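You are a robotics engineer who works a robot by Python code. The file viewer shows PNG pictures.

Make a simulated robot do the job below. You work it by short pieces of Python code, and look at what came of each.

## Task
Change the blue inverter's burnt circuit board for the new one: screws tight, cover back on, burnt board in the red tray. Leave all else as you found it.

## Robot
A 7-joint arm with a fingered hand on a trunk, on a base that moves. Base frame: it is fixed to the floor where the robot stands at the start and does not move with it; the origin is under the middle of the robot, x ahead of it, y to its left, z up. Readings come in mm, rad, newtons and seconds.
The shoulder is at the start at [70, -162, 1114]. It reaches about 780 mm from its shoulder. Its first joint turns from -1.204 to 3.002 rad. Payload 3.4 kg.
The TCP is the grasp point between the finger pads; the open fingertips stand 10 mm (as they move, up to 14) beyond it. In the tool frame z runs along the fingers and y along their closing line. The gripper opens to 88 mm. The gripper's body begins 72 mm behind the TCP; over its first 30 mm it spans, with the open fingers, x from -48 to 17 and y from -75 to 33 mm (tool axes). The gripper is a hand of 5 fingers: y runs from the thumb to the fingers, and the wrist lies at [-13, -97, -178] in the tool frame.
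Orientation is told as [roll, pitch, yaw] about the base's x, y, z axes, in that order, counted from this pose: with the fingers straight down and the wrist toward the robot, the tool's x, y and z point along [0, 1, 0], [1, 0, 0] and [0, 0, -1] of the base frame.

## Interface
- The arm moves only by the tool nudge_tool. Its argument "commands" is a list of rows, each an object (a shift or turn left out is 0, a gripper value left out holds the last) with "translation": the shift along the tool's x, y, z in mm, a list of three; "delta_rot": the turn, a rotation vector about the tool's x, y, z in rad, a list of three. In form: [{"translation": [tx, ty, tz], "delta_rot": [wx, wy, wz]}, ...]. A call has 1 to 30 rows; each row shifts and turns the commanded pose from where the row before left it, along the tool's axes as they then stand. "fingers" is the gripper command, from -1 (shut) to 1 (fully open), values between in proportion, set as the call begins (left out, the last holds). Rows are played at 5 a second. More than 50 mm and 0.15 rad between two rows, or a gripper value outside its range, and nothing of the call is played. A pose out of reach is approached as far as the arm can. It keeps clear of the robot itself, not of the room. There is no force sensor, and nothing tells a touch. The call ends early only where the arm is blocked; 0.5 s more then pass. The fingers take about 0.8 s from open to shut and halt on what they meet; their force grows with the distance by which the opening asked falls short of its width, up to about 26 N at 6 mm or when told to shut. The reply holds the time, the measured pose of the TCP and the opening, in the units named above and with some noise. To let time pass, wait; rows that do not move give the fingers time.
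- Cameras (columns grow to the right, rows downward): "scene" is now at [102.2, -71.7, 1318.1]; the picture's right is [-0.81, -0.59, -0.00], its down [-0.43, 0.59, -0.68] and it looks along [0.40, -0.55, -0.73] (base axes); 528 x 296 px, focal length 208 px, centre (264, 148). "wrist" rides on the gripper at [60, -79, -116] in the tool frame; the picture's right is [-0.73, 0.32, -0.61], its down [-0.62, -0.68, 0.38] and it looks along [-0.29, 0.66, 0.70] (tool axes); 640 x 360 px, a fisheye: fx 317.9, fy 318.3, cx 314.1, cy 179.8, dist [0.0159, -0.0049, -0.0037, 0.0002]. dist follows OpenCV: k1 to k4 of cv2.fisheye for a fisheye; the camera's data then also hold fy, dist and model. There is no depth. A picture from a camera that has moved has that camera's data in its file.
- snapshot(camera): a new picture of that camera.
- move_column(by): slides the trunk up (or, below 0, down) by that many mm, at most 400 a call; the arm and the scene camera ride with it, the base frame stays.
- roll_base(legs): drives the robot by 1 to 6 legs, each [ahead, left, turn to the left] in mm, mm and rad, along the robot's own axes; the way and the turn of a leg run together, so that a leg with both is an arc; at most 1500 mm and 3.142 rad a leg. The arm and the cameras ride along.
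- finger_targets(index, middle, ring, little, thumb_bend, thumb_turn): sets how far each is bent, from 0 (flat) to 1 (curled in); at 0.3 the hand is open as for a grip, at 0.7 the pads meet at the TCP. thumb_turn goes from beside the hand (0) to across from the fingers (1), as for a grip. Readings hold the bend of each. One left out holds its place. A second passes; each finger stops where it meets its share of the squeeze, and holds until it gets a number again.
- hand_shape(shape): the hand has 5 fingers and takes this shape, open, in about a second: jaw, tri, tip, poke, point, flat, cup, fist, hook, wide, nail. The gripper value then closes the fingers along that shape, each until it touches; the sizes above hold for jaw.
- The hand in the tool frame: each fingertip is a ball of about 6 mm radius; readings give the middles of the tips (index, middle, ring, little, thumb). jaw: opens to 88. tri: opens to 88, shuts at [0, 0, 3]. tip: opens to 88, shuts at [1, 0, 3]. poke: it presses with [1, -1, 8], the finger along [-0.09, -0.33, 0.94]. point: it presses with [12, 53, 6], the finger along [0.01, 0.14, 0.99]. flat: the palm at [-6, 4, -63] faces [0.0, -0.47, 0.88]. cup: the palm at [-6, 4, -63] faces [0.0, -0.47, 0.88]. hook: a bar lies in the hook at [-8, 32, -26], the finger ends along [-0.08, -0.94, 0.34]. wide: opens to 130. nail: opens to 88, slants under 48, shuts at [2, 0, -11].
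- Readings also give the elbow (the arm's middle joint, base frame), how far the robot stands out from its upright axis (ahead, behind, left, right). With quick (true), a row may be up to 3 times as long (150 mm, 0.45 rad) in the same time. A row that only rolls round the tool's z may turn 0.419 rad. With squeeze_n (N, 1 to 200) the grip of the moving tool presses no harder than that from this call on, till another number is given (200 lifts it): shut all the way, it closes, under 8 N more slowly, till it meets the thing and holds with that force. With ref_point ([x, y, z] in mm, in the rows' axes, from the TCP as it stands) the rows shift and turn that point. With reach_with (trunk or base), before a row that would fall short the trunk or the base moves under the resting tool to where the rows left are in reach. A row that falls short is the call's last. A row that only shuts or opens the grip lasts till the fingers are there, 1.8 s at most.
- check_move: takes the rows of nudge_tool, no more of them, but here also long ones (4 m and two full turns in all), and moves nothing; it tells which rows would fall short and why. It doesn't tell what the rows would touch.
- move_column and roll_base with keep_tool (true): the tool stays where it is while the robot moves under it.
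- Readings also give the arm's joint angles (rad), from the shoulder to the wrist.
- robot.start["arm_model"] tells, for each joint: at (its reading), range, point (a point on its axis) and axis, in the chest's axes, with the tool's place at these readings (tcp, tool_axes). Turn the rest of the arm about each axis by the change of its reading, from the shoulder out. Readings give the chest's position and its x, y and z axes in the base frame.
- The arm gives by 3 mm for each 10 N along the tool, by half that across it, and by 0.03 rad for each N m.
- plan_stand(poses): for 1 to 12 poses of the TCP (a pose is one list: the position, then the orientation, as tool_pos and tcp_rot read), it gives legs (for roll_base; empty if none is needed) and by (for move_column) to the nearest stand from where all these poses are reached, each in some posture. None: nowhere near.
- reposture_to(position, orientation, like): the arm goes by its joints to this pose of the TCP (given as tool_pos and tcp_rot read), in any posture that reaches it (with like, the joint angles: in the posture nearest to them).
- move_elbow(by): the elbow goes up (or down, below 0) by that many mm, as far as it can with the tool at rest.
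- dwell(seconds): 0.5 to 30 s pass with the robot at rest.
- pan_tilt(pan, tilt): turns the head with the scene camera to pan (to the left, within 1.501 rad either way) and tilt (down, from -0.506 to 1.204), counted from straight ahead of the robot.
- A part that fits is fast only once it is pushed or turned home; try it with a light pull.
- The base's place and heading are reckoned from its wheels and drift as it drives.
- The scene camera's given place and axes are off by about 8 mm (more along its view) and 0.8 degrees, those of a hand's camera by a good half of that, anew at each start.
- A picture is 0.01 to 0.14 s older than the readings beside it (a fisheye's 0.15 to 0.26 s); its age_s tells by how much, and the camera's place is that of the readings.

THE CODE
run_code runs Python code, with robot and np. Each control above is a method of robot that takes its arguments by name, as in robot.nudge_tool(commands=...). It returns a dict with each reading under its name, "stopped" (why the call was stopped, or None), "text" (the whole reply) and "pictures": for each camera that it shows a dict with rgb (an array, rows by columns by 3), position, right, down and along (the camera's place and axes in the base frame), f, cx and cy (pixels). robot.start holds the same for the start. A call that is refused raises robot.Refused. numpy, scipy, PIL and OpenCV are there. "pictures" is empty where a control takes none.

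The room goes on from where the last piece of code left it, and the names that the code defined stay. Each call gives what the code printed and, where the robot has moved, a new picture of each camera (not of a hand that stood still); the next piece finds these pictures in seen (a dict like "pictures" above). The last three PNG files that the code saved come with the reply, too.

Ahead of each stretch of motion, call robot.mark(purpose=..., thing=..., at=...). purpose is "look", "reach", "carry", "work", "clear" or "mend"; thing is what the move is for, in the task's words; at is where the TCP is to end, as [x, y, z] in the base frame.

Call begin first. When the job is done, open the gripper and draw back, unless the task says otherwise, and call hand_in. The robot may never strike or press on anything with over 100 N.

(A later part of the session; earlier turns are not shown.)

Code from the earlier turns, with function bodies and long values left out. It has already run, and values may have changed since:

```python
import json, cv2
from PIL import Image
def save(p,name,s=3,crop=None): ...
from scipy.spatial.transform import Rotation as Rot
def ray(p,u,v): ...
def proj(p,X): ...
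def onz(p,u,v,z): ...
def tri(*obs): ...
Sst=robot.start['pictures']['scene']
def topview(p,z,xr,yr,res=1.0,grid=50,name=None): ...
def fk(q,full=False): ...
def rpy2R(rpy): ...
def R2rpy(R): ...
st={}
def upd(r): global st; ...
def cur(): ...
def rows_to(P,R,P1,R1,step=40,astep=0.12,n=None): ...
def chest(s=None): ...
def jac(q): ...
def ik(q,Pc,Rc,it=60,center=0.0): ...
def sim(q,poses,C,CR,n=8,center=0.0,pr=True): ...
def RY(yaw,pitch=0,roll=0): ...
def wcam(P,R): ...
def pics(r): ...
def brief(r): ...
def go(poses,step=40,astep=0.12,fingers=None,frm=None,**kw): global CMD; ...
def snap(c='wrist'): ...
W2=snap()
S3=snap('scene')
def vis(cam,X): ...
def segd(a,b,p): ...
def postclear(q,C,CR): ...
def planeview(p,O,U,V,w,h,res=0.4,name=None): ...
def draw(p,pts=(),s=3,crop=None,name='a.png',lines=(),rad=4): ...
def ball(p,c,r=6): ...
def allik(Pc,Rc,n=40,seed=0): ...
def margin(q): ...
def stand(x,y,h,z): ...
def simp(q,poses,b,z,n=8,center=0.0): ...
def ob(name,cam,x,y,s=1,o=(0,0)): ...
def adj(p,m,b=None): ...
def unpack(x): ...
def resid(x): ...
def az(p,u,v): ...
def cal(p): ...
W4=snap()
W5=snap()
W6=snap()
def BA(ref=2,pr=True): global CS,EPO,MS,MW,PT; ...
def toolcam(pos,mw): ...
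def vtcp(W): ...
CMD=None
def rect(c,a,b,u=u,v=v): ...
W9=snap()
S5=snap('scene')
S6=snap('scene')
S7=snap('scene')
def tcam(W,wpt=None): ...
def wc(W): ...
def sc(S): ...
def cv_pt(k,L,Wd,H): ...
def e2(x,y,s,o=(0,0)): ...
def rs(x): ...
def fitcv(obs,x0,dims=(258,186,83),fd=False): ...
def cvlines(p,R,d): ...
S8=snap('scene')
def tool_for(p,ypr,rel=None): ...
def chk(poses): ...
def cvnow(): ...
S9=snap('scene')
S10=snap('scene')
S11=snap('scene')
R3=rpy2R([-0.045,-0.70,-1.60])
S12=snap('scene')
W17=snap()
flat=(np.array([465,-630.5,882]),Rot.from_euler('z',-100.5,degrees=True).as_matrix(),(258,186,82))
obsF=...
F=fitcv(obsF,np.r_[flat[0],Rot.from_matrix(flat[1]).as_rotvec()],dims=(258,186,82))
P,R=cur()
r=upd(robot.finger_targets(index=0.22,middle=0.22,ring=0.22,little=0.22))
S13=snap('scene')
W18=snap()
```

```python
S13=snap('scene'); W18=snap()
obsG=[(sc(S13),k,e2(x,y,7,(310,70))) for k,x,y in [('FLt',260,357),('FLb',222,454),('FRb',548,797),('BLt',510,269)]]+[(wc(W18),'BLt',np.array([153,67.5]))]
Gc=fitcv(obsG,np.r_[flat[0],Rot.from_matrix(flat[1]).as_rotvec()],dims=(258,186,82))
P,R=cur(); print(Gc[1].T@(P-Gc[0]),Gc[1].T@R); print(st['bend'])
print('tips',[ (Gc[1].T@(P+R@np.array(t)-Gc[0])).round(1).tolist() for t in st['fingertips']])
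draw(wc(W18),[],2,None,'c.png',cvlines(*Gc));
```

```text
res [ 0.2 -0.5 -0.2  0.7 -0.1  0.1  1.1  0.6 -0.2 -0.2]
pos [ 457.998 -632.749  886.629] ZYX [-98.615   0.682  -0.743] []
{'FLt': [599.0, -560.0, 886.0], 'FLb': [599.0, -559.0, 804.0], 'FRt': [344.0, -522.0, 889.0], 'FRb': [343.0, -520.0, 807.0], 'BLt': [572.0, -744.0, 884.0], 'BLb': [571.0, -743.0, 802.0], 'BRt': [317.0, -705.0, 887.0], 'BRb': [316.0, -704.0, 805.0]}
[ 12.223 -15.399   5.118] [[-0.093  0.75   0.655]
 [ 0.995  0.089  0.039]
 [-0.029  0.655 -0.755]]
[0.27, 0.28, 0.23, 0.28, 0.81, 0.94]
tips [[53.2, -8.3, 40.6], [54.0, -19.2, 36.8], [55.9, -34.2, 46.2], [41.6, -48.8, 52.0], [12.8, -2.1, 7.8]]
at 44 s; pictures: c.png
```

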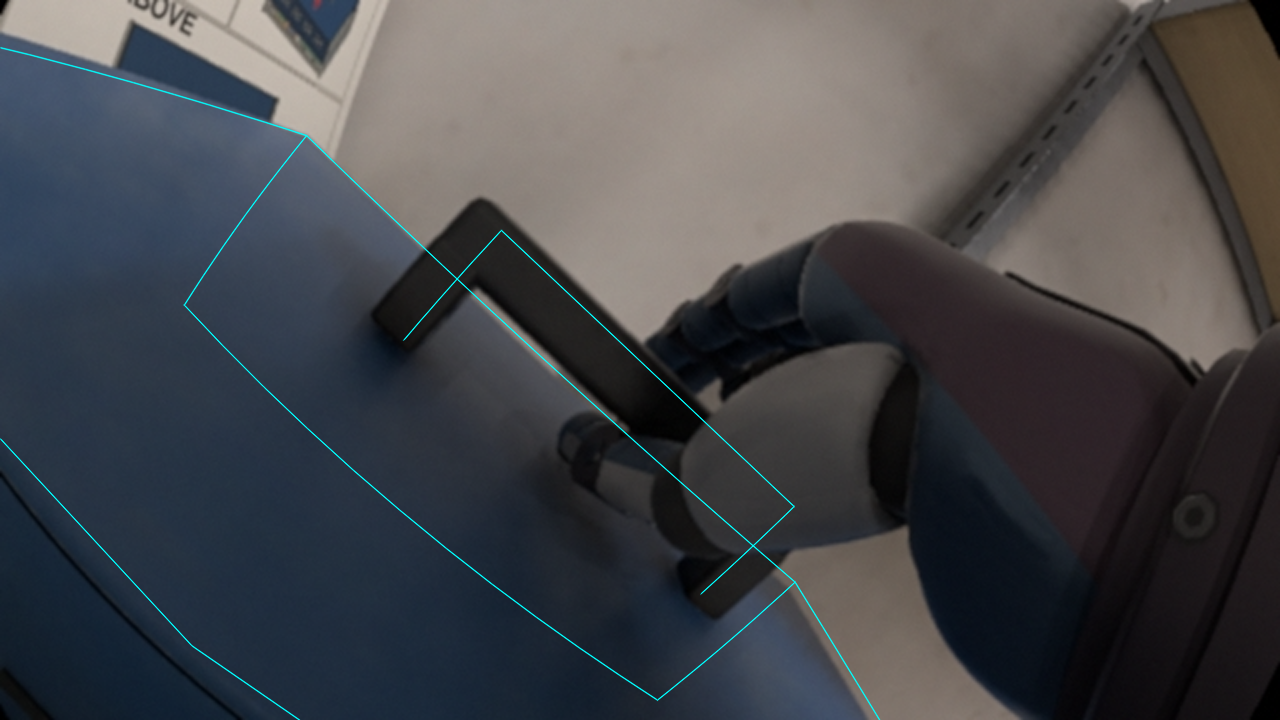

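```python
a_=Gc[1][:,0].copy(); a_[2]=0; a_/=np.linalg.norm(a_)
P0=np.array([442,-641,891.5])
r=go([(P0-20*a_,R3,7),(P0-38*a_+[0,0,3],rpy2R([-0.03,-0.5,-1.6]),6),(P0-42*a_+[0,0,60],rpy2R([0,-0.3,-1.55]),20)],astep=0.08)
W19=snap(); S14=snap('scene')
draw(sc(S14),[],7,(310,70,470,210),'a.png',cvlines(*Gc)); draw(wc(W19),[],2,None,'c.png',cvlines(*Gc));
```

```text
stop None t 47.5 pos [447.6, -599.1, 951.5] rot [0.0, -0.302, -1.549] w 37.8 q [1.321, 1.593, -1.855, 1.429, -2.567, 1.119, -1.225] elb [216.0, -383.8, 1223.1]
at 48 s; pictures: scene, wrist, a.png, c.png
```

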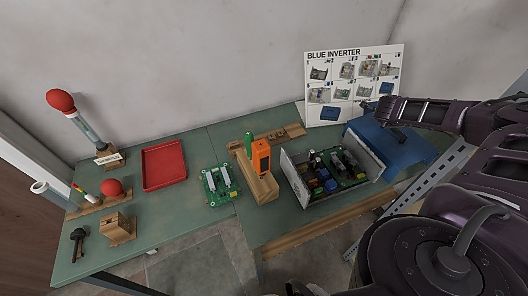

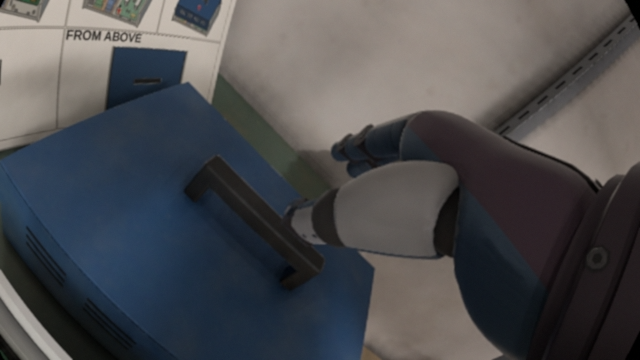

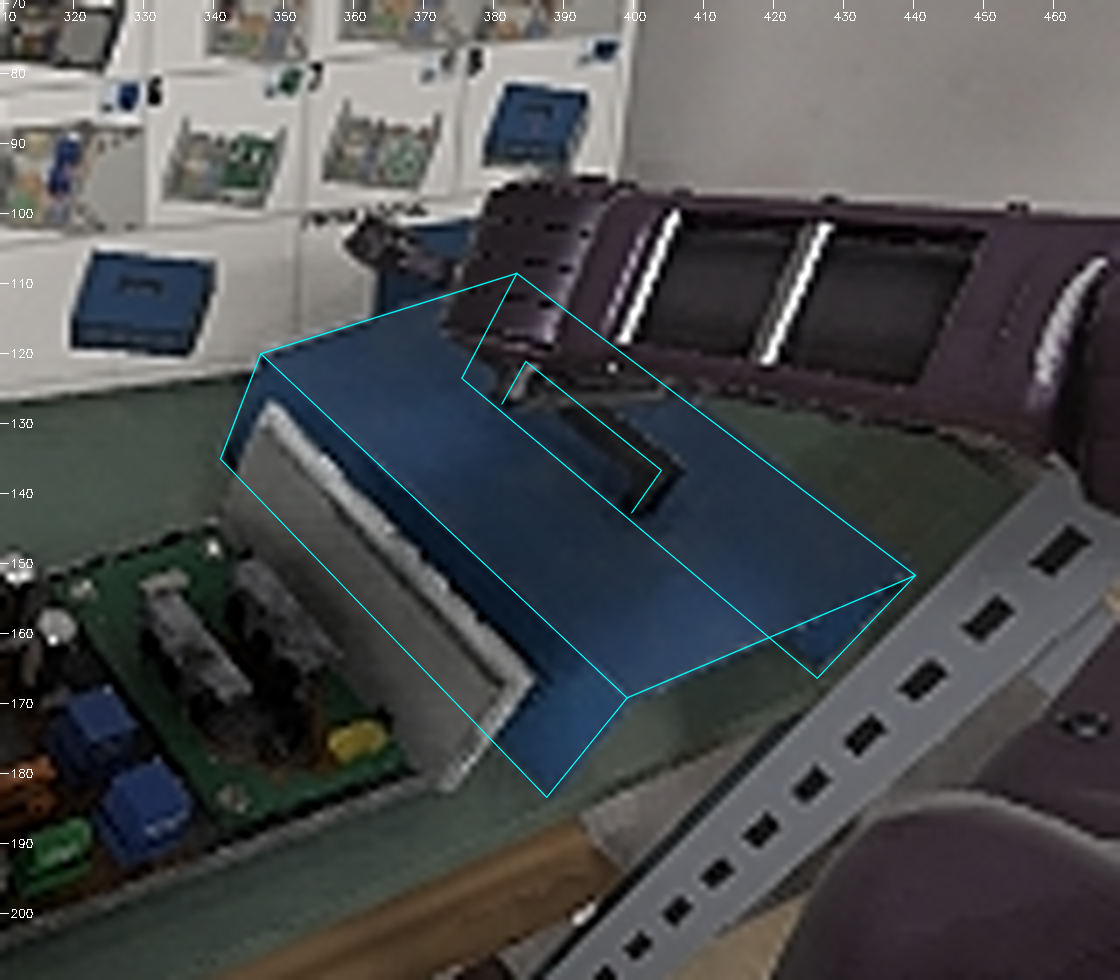

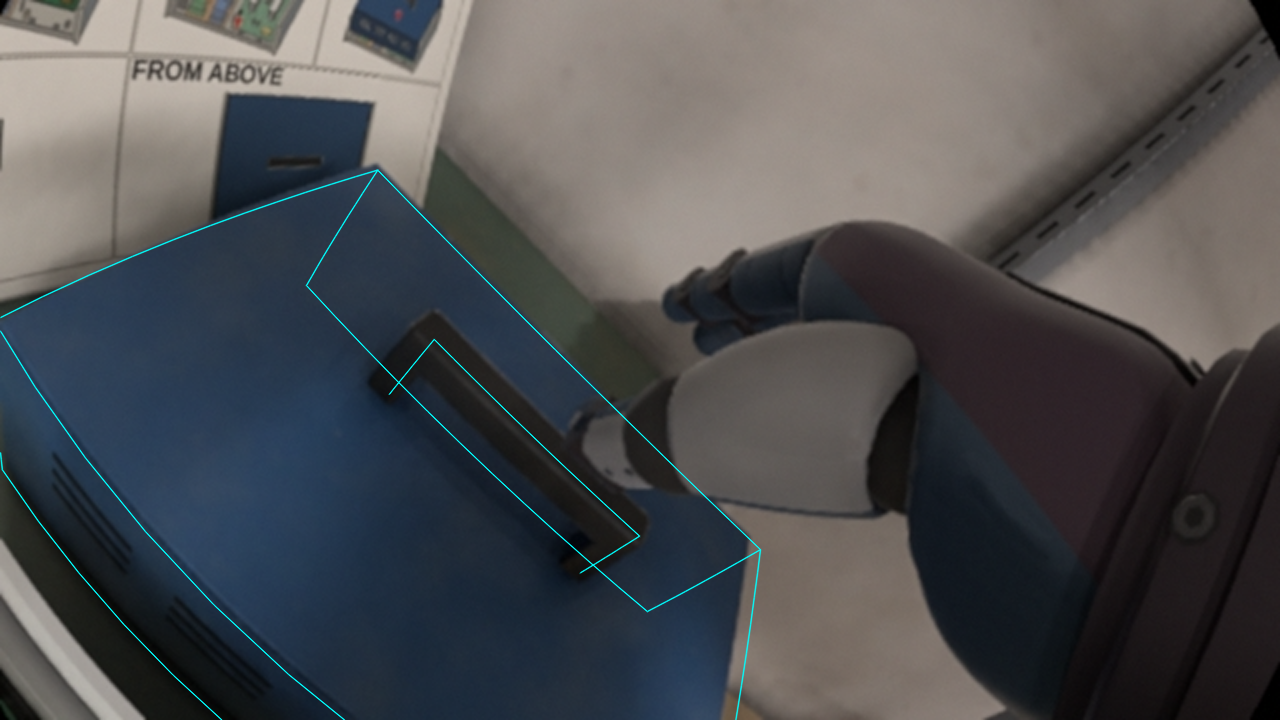

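```python
robot.mark(purpose="reach", thing="power screwdriver", at=[450,-470,975])
r=go([([445,-480,975],RY(-1.0))],fingers=1,step=30)
r=upd(robot.hand_shape(shape='tri')); brief(r); print(r['fingertips'],r['bend'])
W20=snap(); save(W20,'a.png',2.5)
```

```text
stop None t 49.4 pos [446.9, -481.1, 975.9] rot [-0.002, -0.004, -1.003] w 86.9 q [1.421, 1.859, -1.752, 1.864, -2.295, 0.984, -1.82] elb [136.8, -377.1, 1238.7]
stop None t 50.3 pos [446.9, -481.1, 976.0] rot [-0.005, -0.003, -1.005] w 87.8 q [1.419, 1.857, -1.752, 1.862, -2.295, 0.986, -1.819] elb [135.5, -374.7, 1238.6]
[[7.0, 49.5, 1.6], [-6.8, 50.7, 3.5], [-20.8, -5.4, -43.5], [-29.7, -6.9, -46.9], [0.3, -50.2, 1.2]] [0.3, 0.3, 0.92, 0.92, 0.33, 0.97]
at 50 s; pictures: scene, wrist, a.png
```

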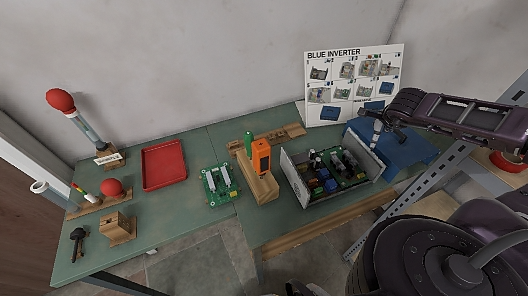

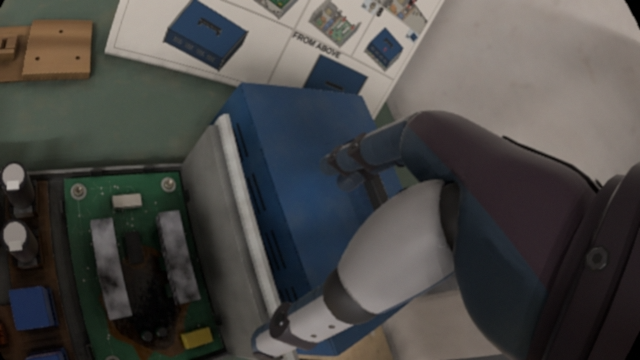

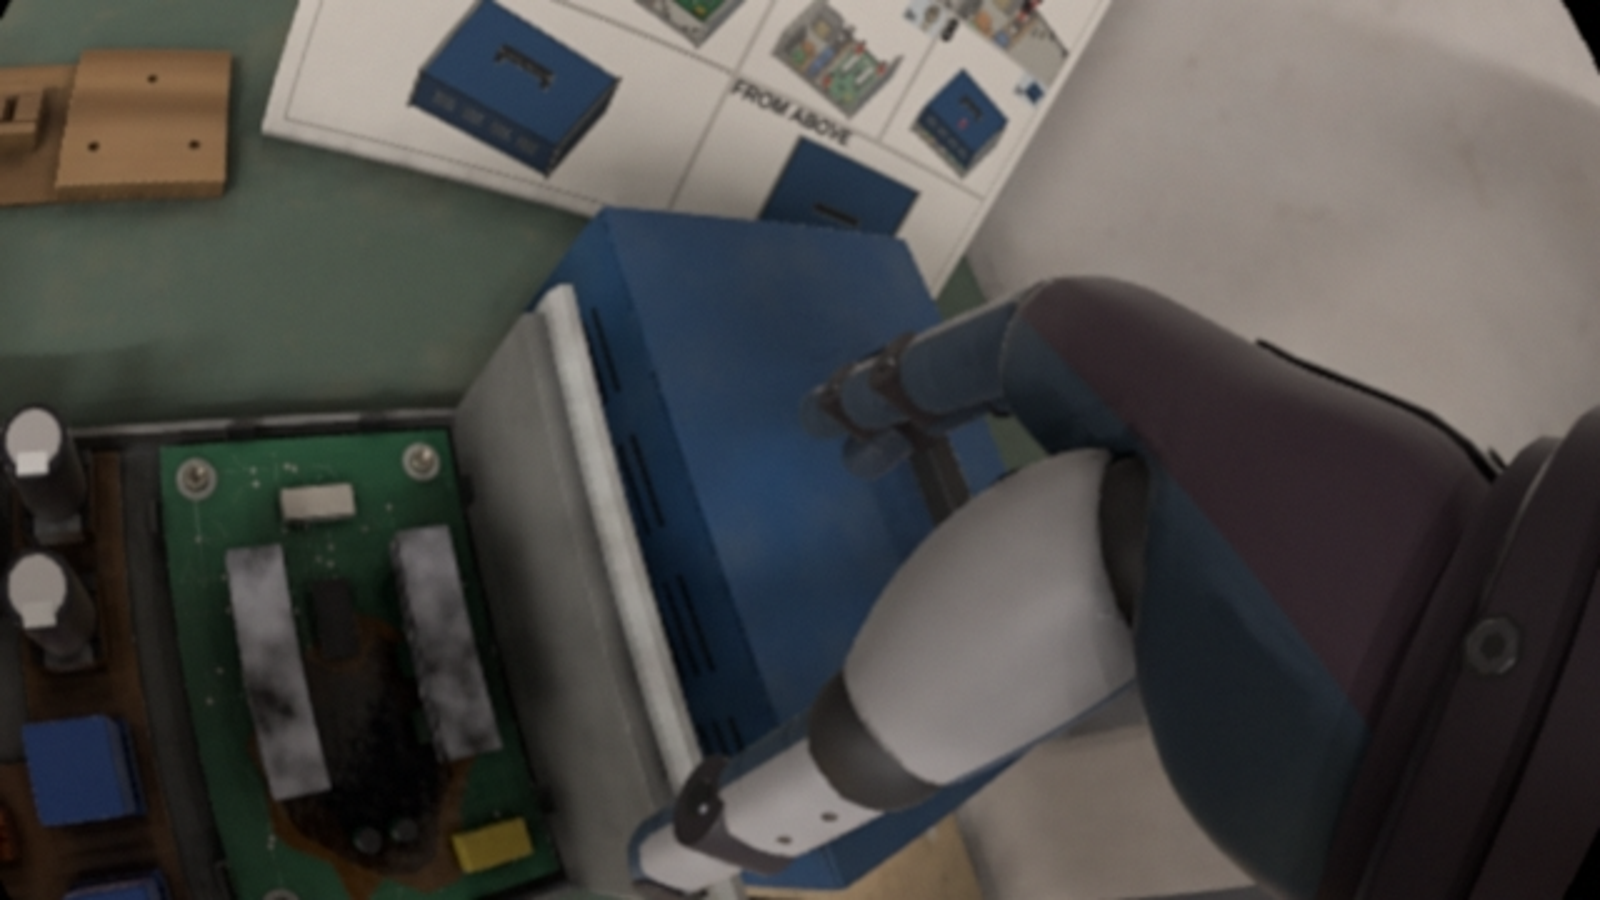

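```python
def crop(p,box,s,gain=1.0):
    im=p['rgb'][box[1]:box[3],box[0]:box[2]].astype(float)*gain
    return cv2.resize(np.clip(im,0,255).astype(np.uint8),None,fx=s,fy=s,interpolation=cv2.INTER_CUBIC)
def hcat(ims,name):
    h=max(i.shape[0] for i in ims); Image.fromarray(np.hstack([np.pad(i,((0,h-i.shape[0]),(0,6),(0,0))) for i in ims])).save(name)
hcat([crop(W4,(50,0,140,110),7,1.4),crop(W6,(0,0,90,110),7,1.4),crop(W9,(0,0,90,110),7,1.4)],'a.png')
# average of scene pictures of the driver
ims=[S['rgb'].astype(float) for S in (S5,S6,S7,S8,S9,S10,S11,S12,S13,S14)]
hcat([crop(S14,(235,125,285,195),14,1.3),crop(S3,(225,125,275,195),14,1.3),crop(Sst,(110,135,160,205),14,1.3)],'b.png')
hcat([crop(W2,(100,140,220,280),7,1.3),crop(W5,(0,0,110,140),7,1.4)],'c.png')
```

```text
at 50 s; pictures: a.png, c.png
```

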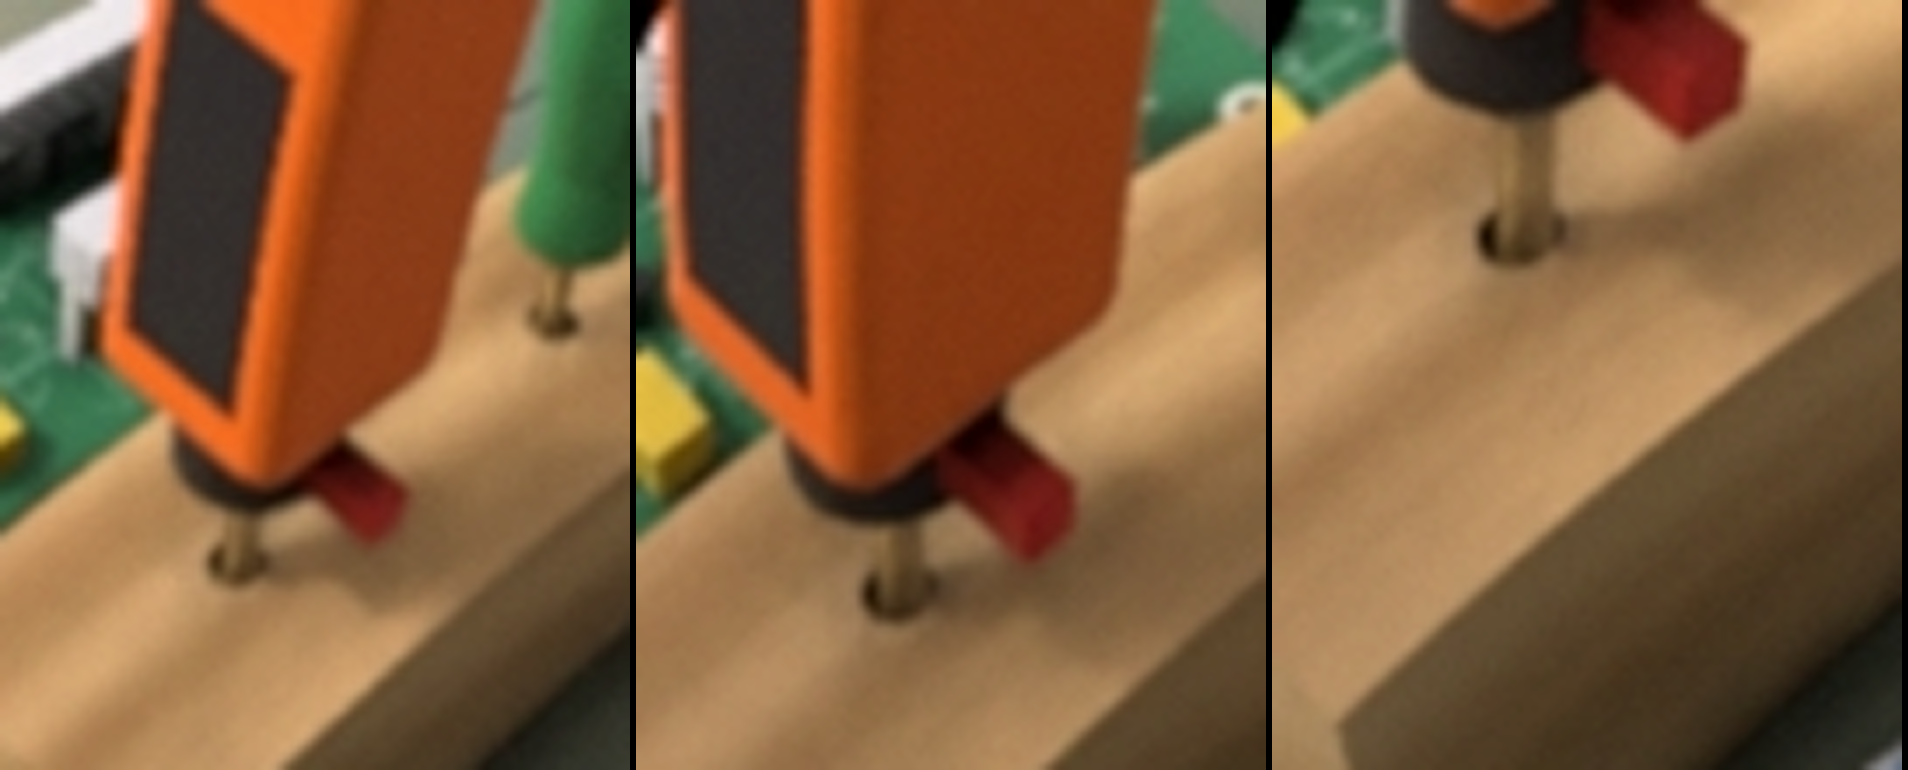

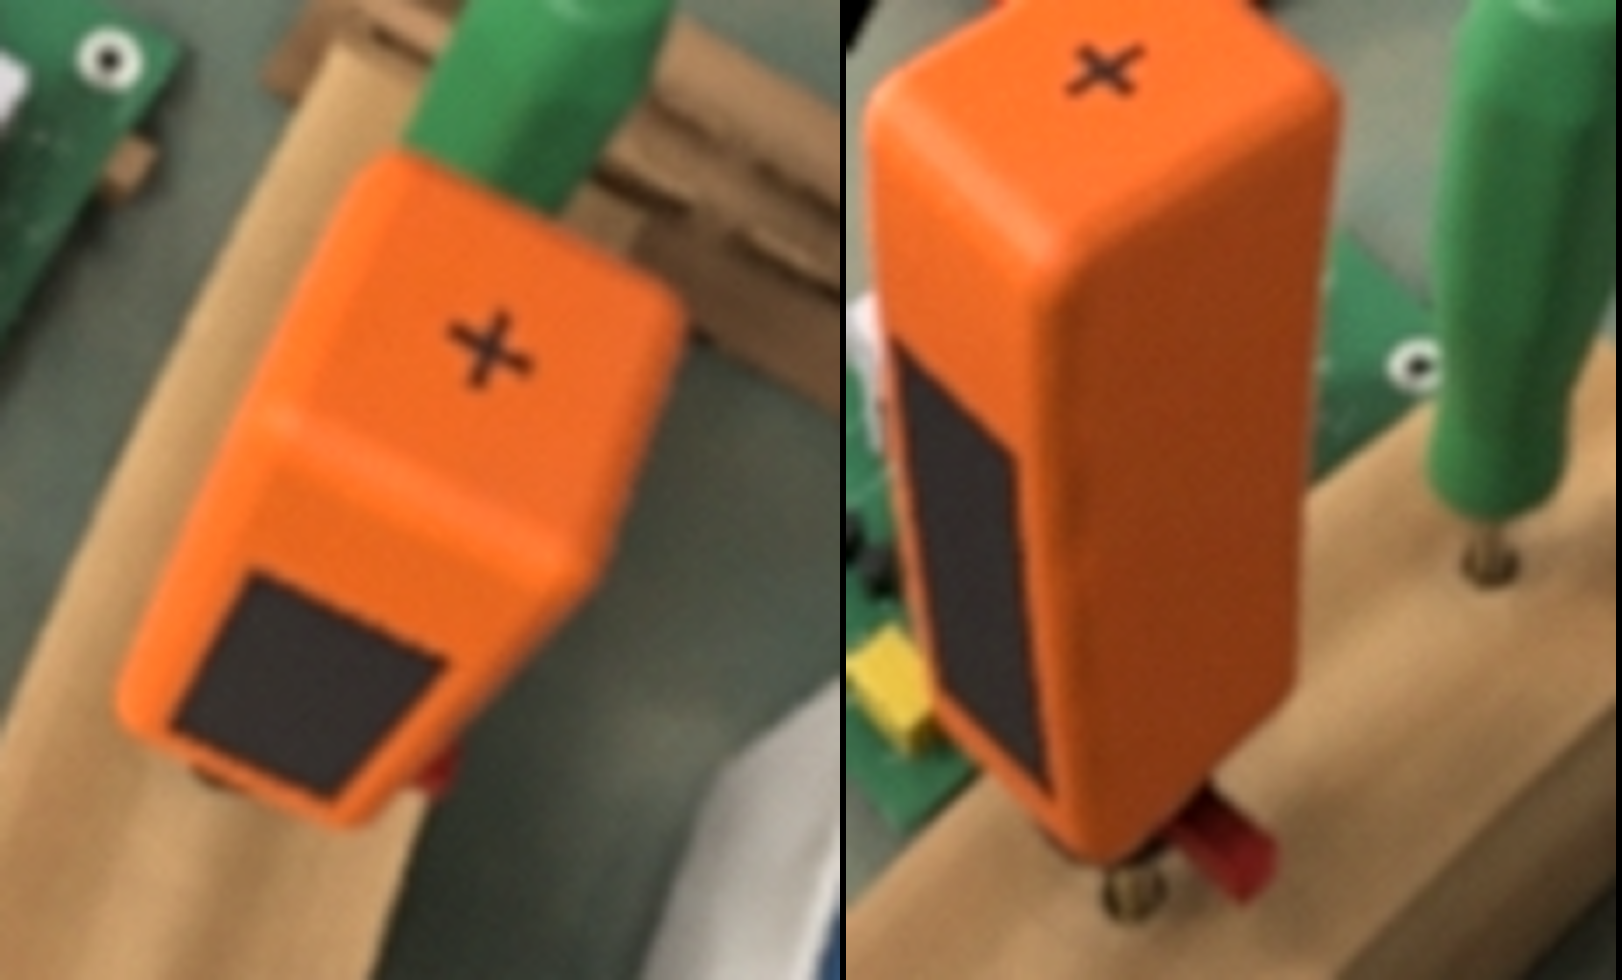

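View /workdir/runs/start0/b.png

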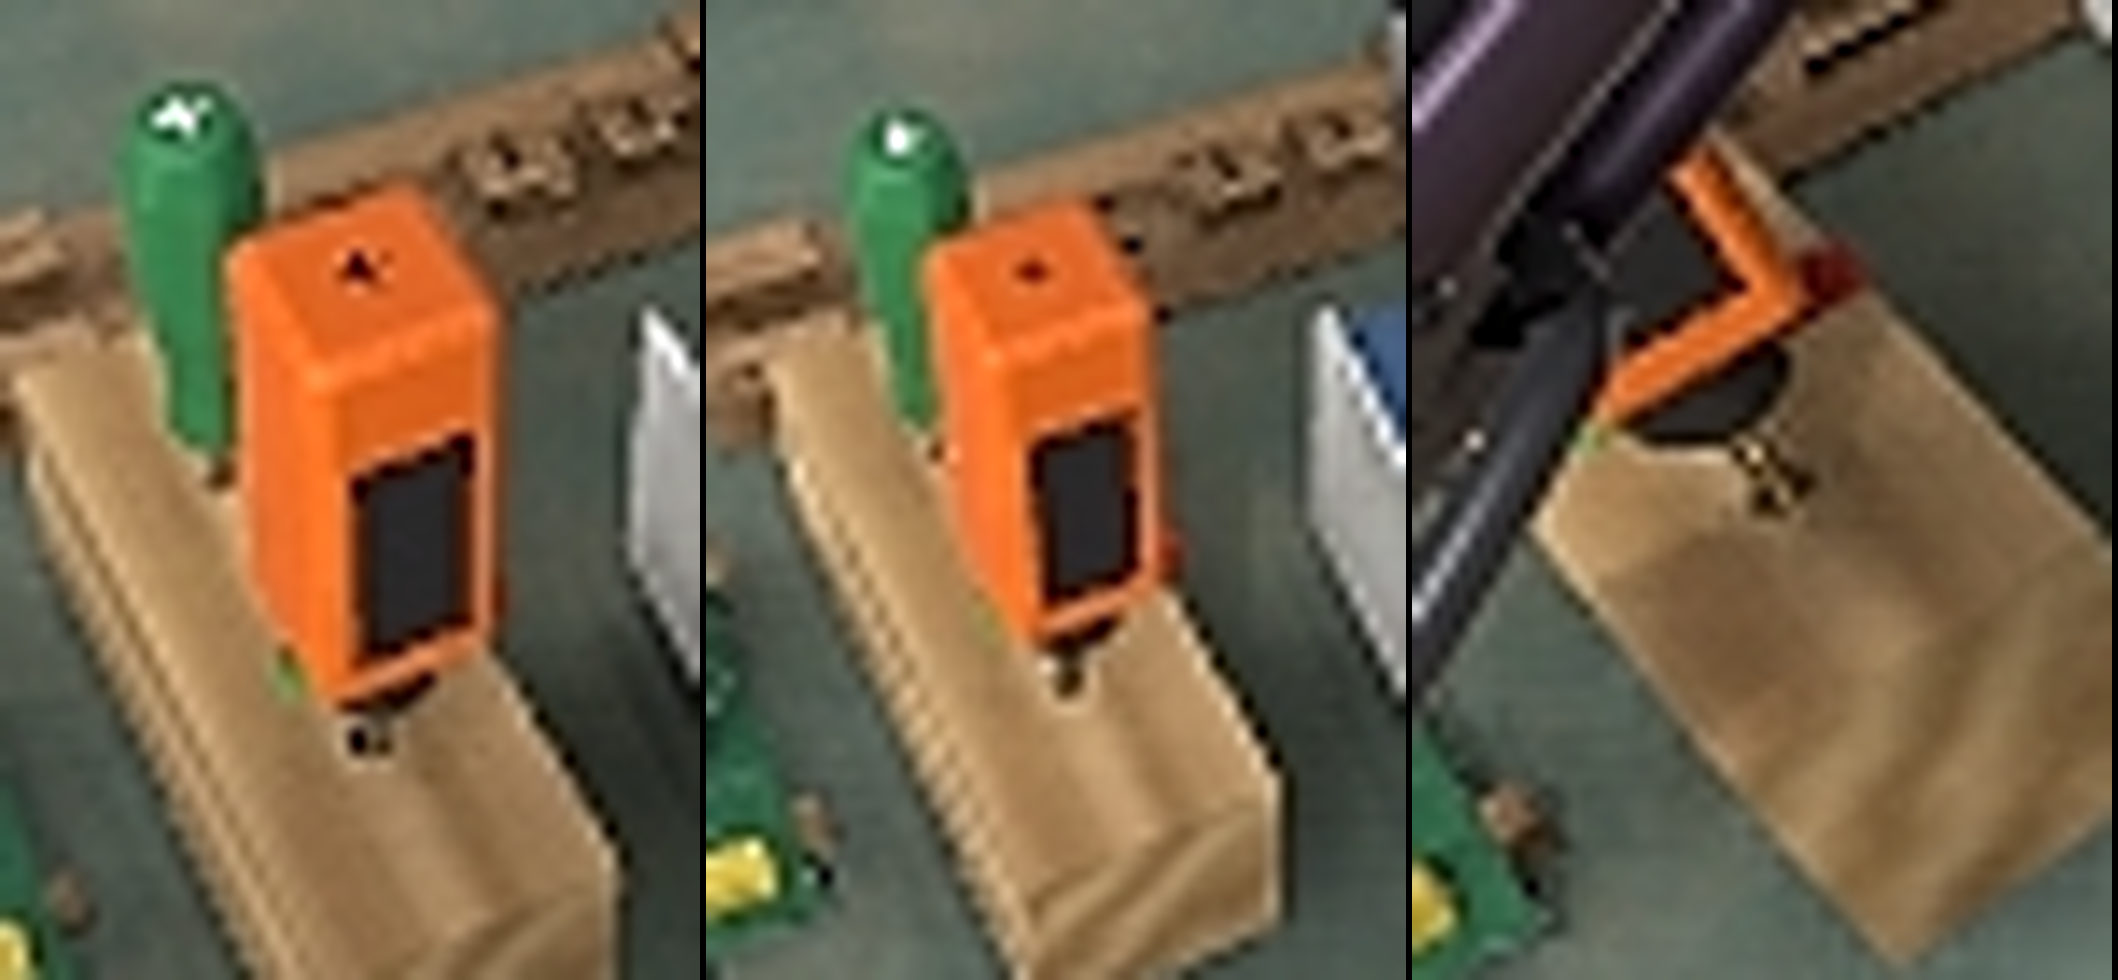

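```python
q=np.array(st['joint angles'])
for z in (1340,1420):
  for yw in (-0.4,-0.8):
    print(z,yw)
    q1=simp(q,[('v2',[440,-370,985+z-1240],RY(-0.35)),('above',[557,-146,1060],RY(-0.12)),('drv',[557,-146,990],RY(-0.12)),('up',[557,-146,1090],RY(-0.12)),('s up',[563,-395,1100],RY(yw)),('BL',[563,-395,1017],RY(yw)),('park',[709,-384,1000],RY(yw)),('BR',[548,-473,1017],RY(yw)),('park',[745,-412,1000],RY(yw)),('FLup',[430,-369,1070],RY(yw)),('FL',[430,-369,1017],RY(yw))],(126.7,87,0.004),z)
```

```text
1340 -0.4
   v2 q [ 1.34  1.98 -1.73  2.16 -2.21  0.7  -2.29] elb [ 101. -368. 1359.] err 0.0 0.0 post 130
   above q [ 1.4   1.25 -1.8   2.29 -2.54  1.15 -1.7 ] elb [ 320. -356. 1313.] err 0.0 0.0 post 141
   drv q [ 1.23  1.17 -1.86  2.15 -2.76  1.05 -1.57] elb [ 333. -346. 1284.] err 0.0 0.0 post 168
   up q [ 1.47  1.27 -1.77  2.32 -2.44  1.2  -1.75] elb [ 315. -359. 1323.] err 0.0 0.0 post 163
   s up q [ 1.52  1.61 -1.74  1.77 -2.06  0.84 -2.36] elb [ 213. -383. 1335.] err 0.0 0.0 post 137
   BL q [ 1.38  1.51 -1.89  1.66 -2.26  0.59 -2.13] elb [ 240. -380. 1323.] err 0.0 0.0 post 137
   park q [ 1.35  1.   -1.87  0.97 -1.8   0.52 -2.49] elb [ 381. -317. 1291.] err 0.0 0.0 post 141
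   BR q [ 1.38  1.53 -1.92  1.38 -1.8   0.43 -2.65] elb [ 235. -380. 1324.] err 0.0 0.0 post 119
   park q [ 1.32  0.82 -1.96  0.39 -1.24  0.52 -3.  ] elb [ 417. -280. 1273.] err 66.0 0.157 post 130
   FLup q [ 1.91  2.1  -2.11  2.18 -2.25  0.94 -2.45] elb [  76. -353. 1282.] err 0.0 0.0 post 137
   FL q [ 1.97  2.08 -2.35  2.09 -2.41  0.8  -2.36] elb [  85. -354. 1271.] err 0.0 0.0 post 171
1340 -0.8
   v2 q [ 1.34  1.98 -1.73  2.16 -2.21  0.7  -2.29] elb [ 101. -368. 1359.] err 0.0 0.0 post 130
   above q [ 1.4   1.25 -1.8   2.29 -2.54  1.15 -1.7 ] elb [ 320. -356. 1313.] err 0.0 0.0 post 141
   drv q [ 1.23  1.17 -1.86  2.15 -2.76  1.05 -1.57] elb [ 333. -346. 1284.] err 0.0 0.0 post 168
   up q [ 1.47  1.27 -1.77  2.32 -2.44  1.2  -1.75] elb [ 315. -359. 1323.] err 0.0 0.0 post 163
   s up q [ 1.51  1.54 -1.73  1.83 -2.26  1.12 -1.83] elb [ 234. -381. 1334.] err 0.0 0.0 post 141
   BL q [ 1.36  1.45 -1.86  1.72 -2.43  0.91 -1.62] elb [ 259. -376. 1319.] err 0.0 0.0 post 141
   park q [ 1.34  0.94 -1.83  1.   -2.13  0.79 -1.88] elb [ 394. -306. 1287.] err 0.0 0.0 post 145
   BR q [ 1.36  1.5  -1.87  1.48 -2.25  0.7  -1.89] elb [ 244. -379. 1322.] err 0.0 0.0 post 132
   park q [ 1.27  0.67 -1.74  0.35 -1.75  0.68 -2.42] elb [ 444. -242. 1258.] err 0.0 0.0 post 140
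   FLup q [ 1.96  2.02 -2.19  2.26 -2.48  1.22 -1.89] elb [  99. -362. 1283.] err 0.0 0.0 post 141
   FL q [ 1.98  1.97 -2.43  2.18 -2.65  1.08 -1.75] elb [ 111. -365. 1279.] err 0.0 0.0 post 185
1420 -0.4
   v2 q [ 1.34  1.98 -1.73  2.16 -2.21  0.7  -2.29] elb [ 101. -368. 1439.] err 0.0 0.0 post 130
   above q [ 1.3   1.14 -1.99  2.13 -2.8   1.01 -1.5 ] elb [ 342. -342. 1369.] err 0.0 0.0 post 141
   drv q [-0.22  0.7  -0.12  1.96 -2.86  1.16 -2.49] elb [ 172. -269. 1181.] err 89.1 0.17 post 183
   up q [ 0.14  0.86 -0.37  2.2  -2.73  1.39 -2.32] elb [ 253. -301. 1217.] err 0.0 0.0 post 217
   s up q [-0.17  1.23  0.02  1.67 -2.28  0.91 -2.51] elb [ 209. -365. 1316.] err 0.0 0.0 post 151
   BL q [-0.06  1.05 -0.13  1.48 -2.41  0.78 -2.59] elb [ 217. -340. 1263.] err 0.0 0.0 post 153
   park q [ 0.77  0.71 -0.59  0.61 -2.3   0.67 -2.99] elb [ 386. -261. 1262.] err 0.0 0.0 post 177
   BR q [ 0.08  1.22 -0.42  1.17 -1.96  0.51 -2.88] elb [ 233. -360. 1307.] err 0.0 0.0 post 131
   park q [ 1.16  0.74 -1.97  0.46 -1.18  0.33 -3.  ] elb [ 419. -261. 1313.] err 29.5 0.04 post 147
   FLup q [ 1.78  1.94 -2.38  2.04 -2.59  0.63 -2.07] elb [ 111. -369. 1381.] err 0.0 0.0 post 141
   FL q [ 1.75  1.79 -2.55  1.91 -2.8   0.49 -1.77] elb [ 150. -378. 1388.] err 10.7 0.031 post 155
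1420 -0.8
   v2 q [ 1.34  1.98 -1.73  2.16 -2.21  0.7  -2.29] elb [ 101. -368. 1439.] err 0.0 0.0 post 130
   above q [ 1.3   1.14 -1.99  2.13 -2.8   1.01 -1.5 ] elb [ 342. -342. 1369.] err 0.0 0.0 post 141
   drv q [-0.22  0.7  -0.12  1.96 -2.86  1.16 -2.49] elb [ 172. -269. 1181.] err 89.1 0.17 post 183
   up q [ 0.14  0.86 -0.37  2.2  -2.73  1.39 -2.32] elb [ 253. -301. 1217.] err 0.0 0.0 post 217
   s up q [-0.01  1.07  0.01  1.73 -2.6   1.27 -2.14] elb [ 224. -344. 1273.] err 0.0 0.0 post 174
   BL q [ 0.01  0.93 -0.09  1.54 -2.74  1.08 -2.15] elb [ 227. -319. 1234.] err 0.0 0.0 post 177
   park q [ 0.75  0.61 -0.39  0.66 -2.85  0.85 -2.41] elb [ 394. -239. 1248.] err 0.0 0.0 post 202
   BR q [ 0.02  1.05 -0.11  1.28 -2.53  0.86 -2.32] elb [ 229. -339. 1264.] err 0.0 0.0 post 157
   park q [ 0.98  0.65 -1.04  0.41 -2.39  0.65 -2.33] elb [ 421. -240. 1287.] err 56.1 0.033 post 173
   FLup q [ 0.52  1.73 -1.39  2.12 -2.86  0.87 -1.14] elb [ 192. -382. 1441.] err 0.0 0.0 post 145
   FL q [ 1.68  1.64 -2.55  1.98 -2.86  0.84 -1.21] elb [ 196. -382. 1397.] err 7.7 0.037 post 154
at 50 s; pictures: none, as the robot has not moved
```

```python
robot.mark(purpose="reach", thing="power screwdriver", at=[470,-150,1050])
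r=go([([400,-425,975],RY(-0.6))],step=30)
W21=snap()
r=upd(robot.move_column(by=70)); brief(r); CMD=(CMD[0]+[0,0,70],CMD[1])
r=go([([470,-150,1050],RY(-0.15))],step=35)
W22=snap()
save(W21,'a.png',2.5); save(W22,'b.png',2.5)
```

```text
stop None t 51.7 pos [400.1, -425.2, 977.2] rot [-0.005, -0.003, -0.599] w 87.7 q [1.361, 2.082, -1.778, 2.096, -2.26, 0.721, -2.166] elb [71.6, -353.3, 1257.2]
stop None t 53.1 pos [398.7, -425.3, 1046.4] rot [-0.005, -0.003, -0.602] w 87.7 q [1.386, 2.08, -1.798, 2.094, -2.265, 0.726, -2.168] elb [72.3, -355.3, 1321.4]
stop None t 55.4 pos [443.5, -252.6, 1047.1] rot [0.002, 0.004, -0.318] w 87.7 q [1.421, 1.822, -1.859, 2.51, -2.555, 1.038, -1.822] elb [147.3, -376.2, 1308.7]
at 55 s; pictures: scene, wrist, a.png, b.png
```

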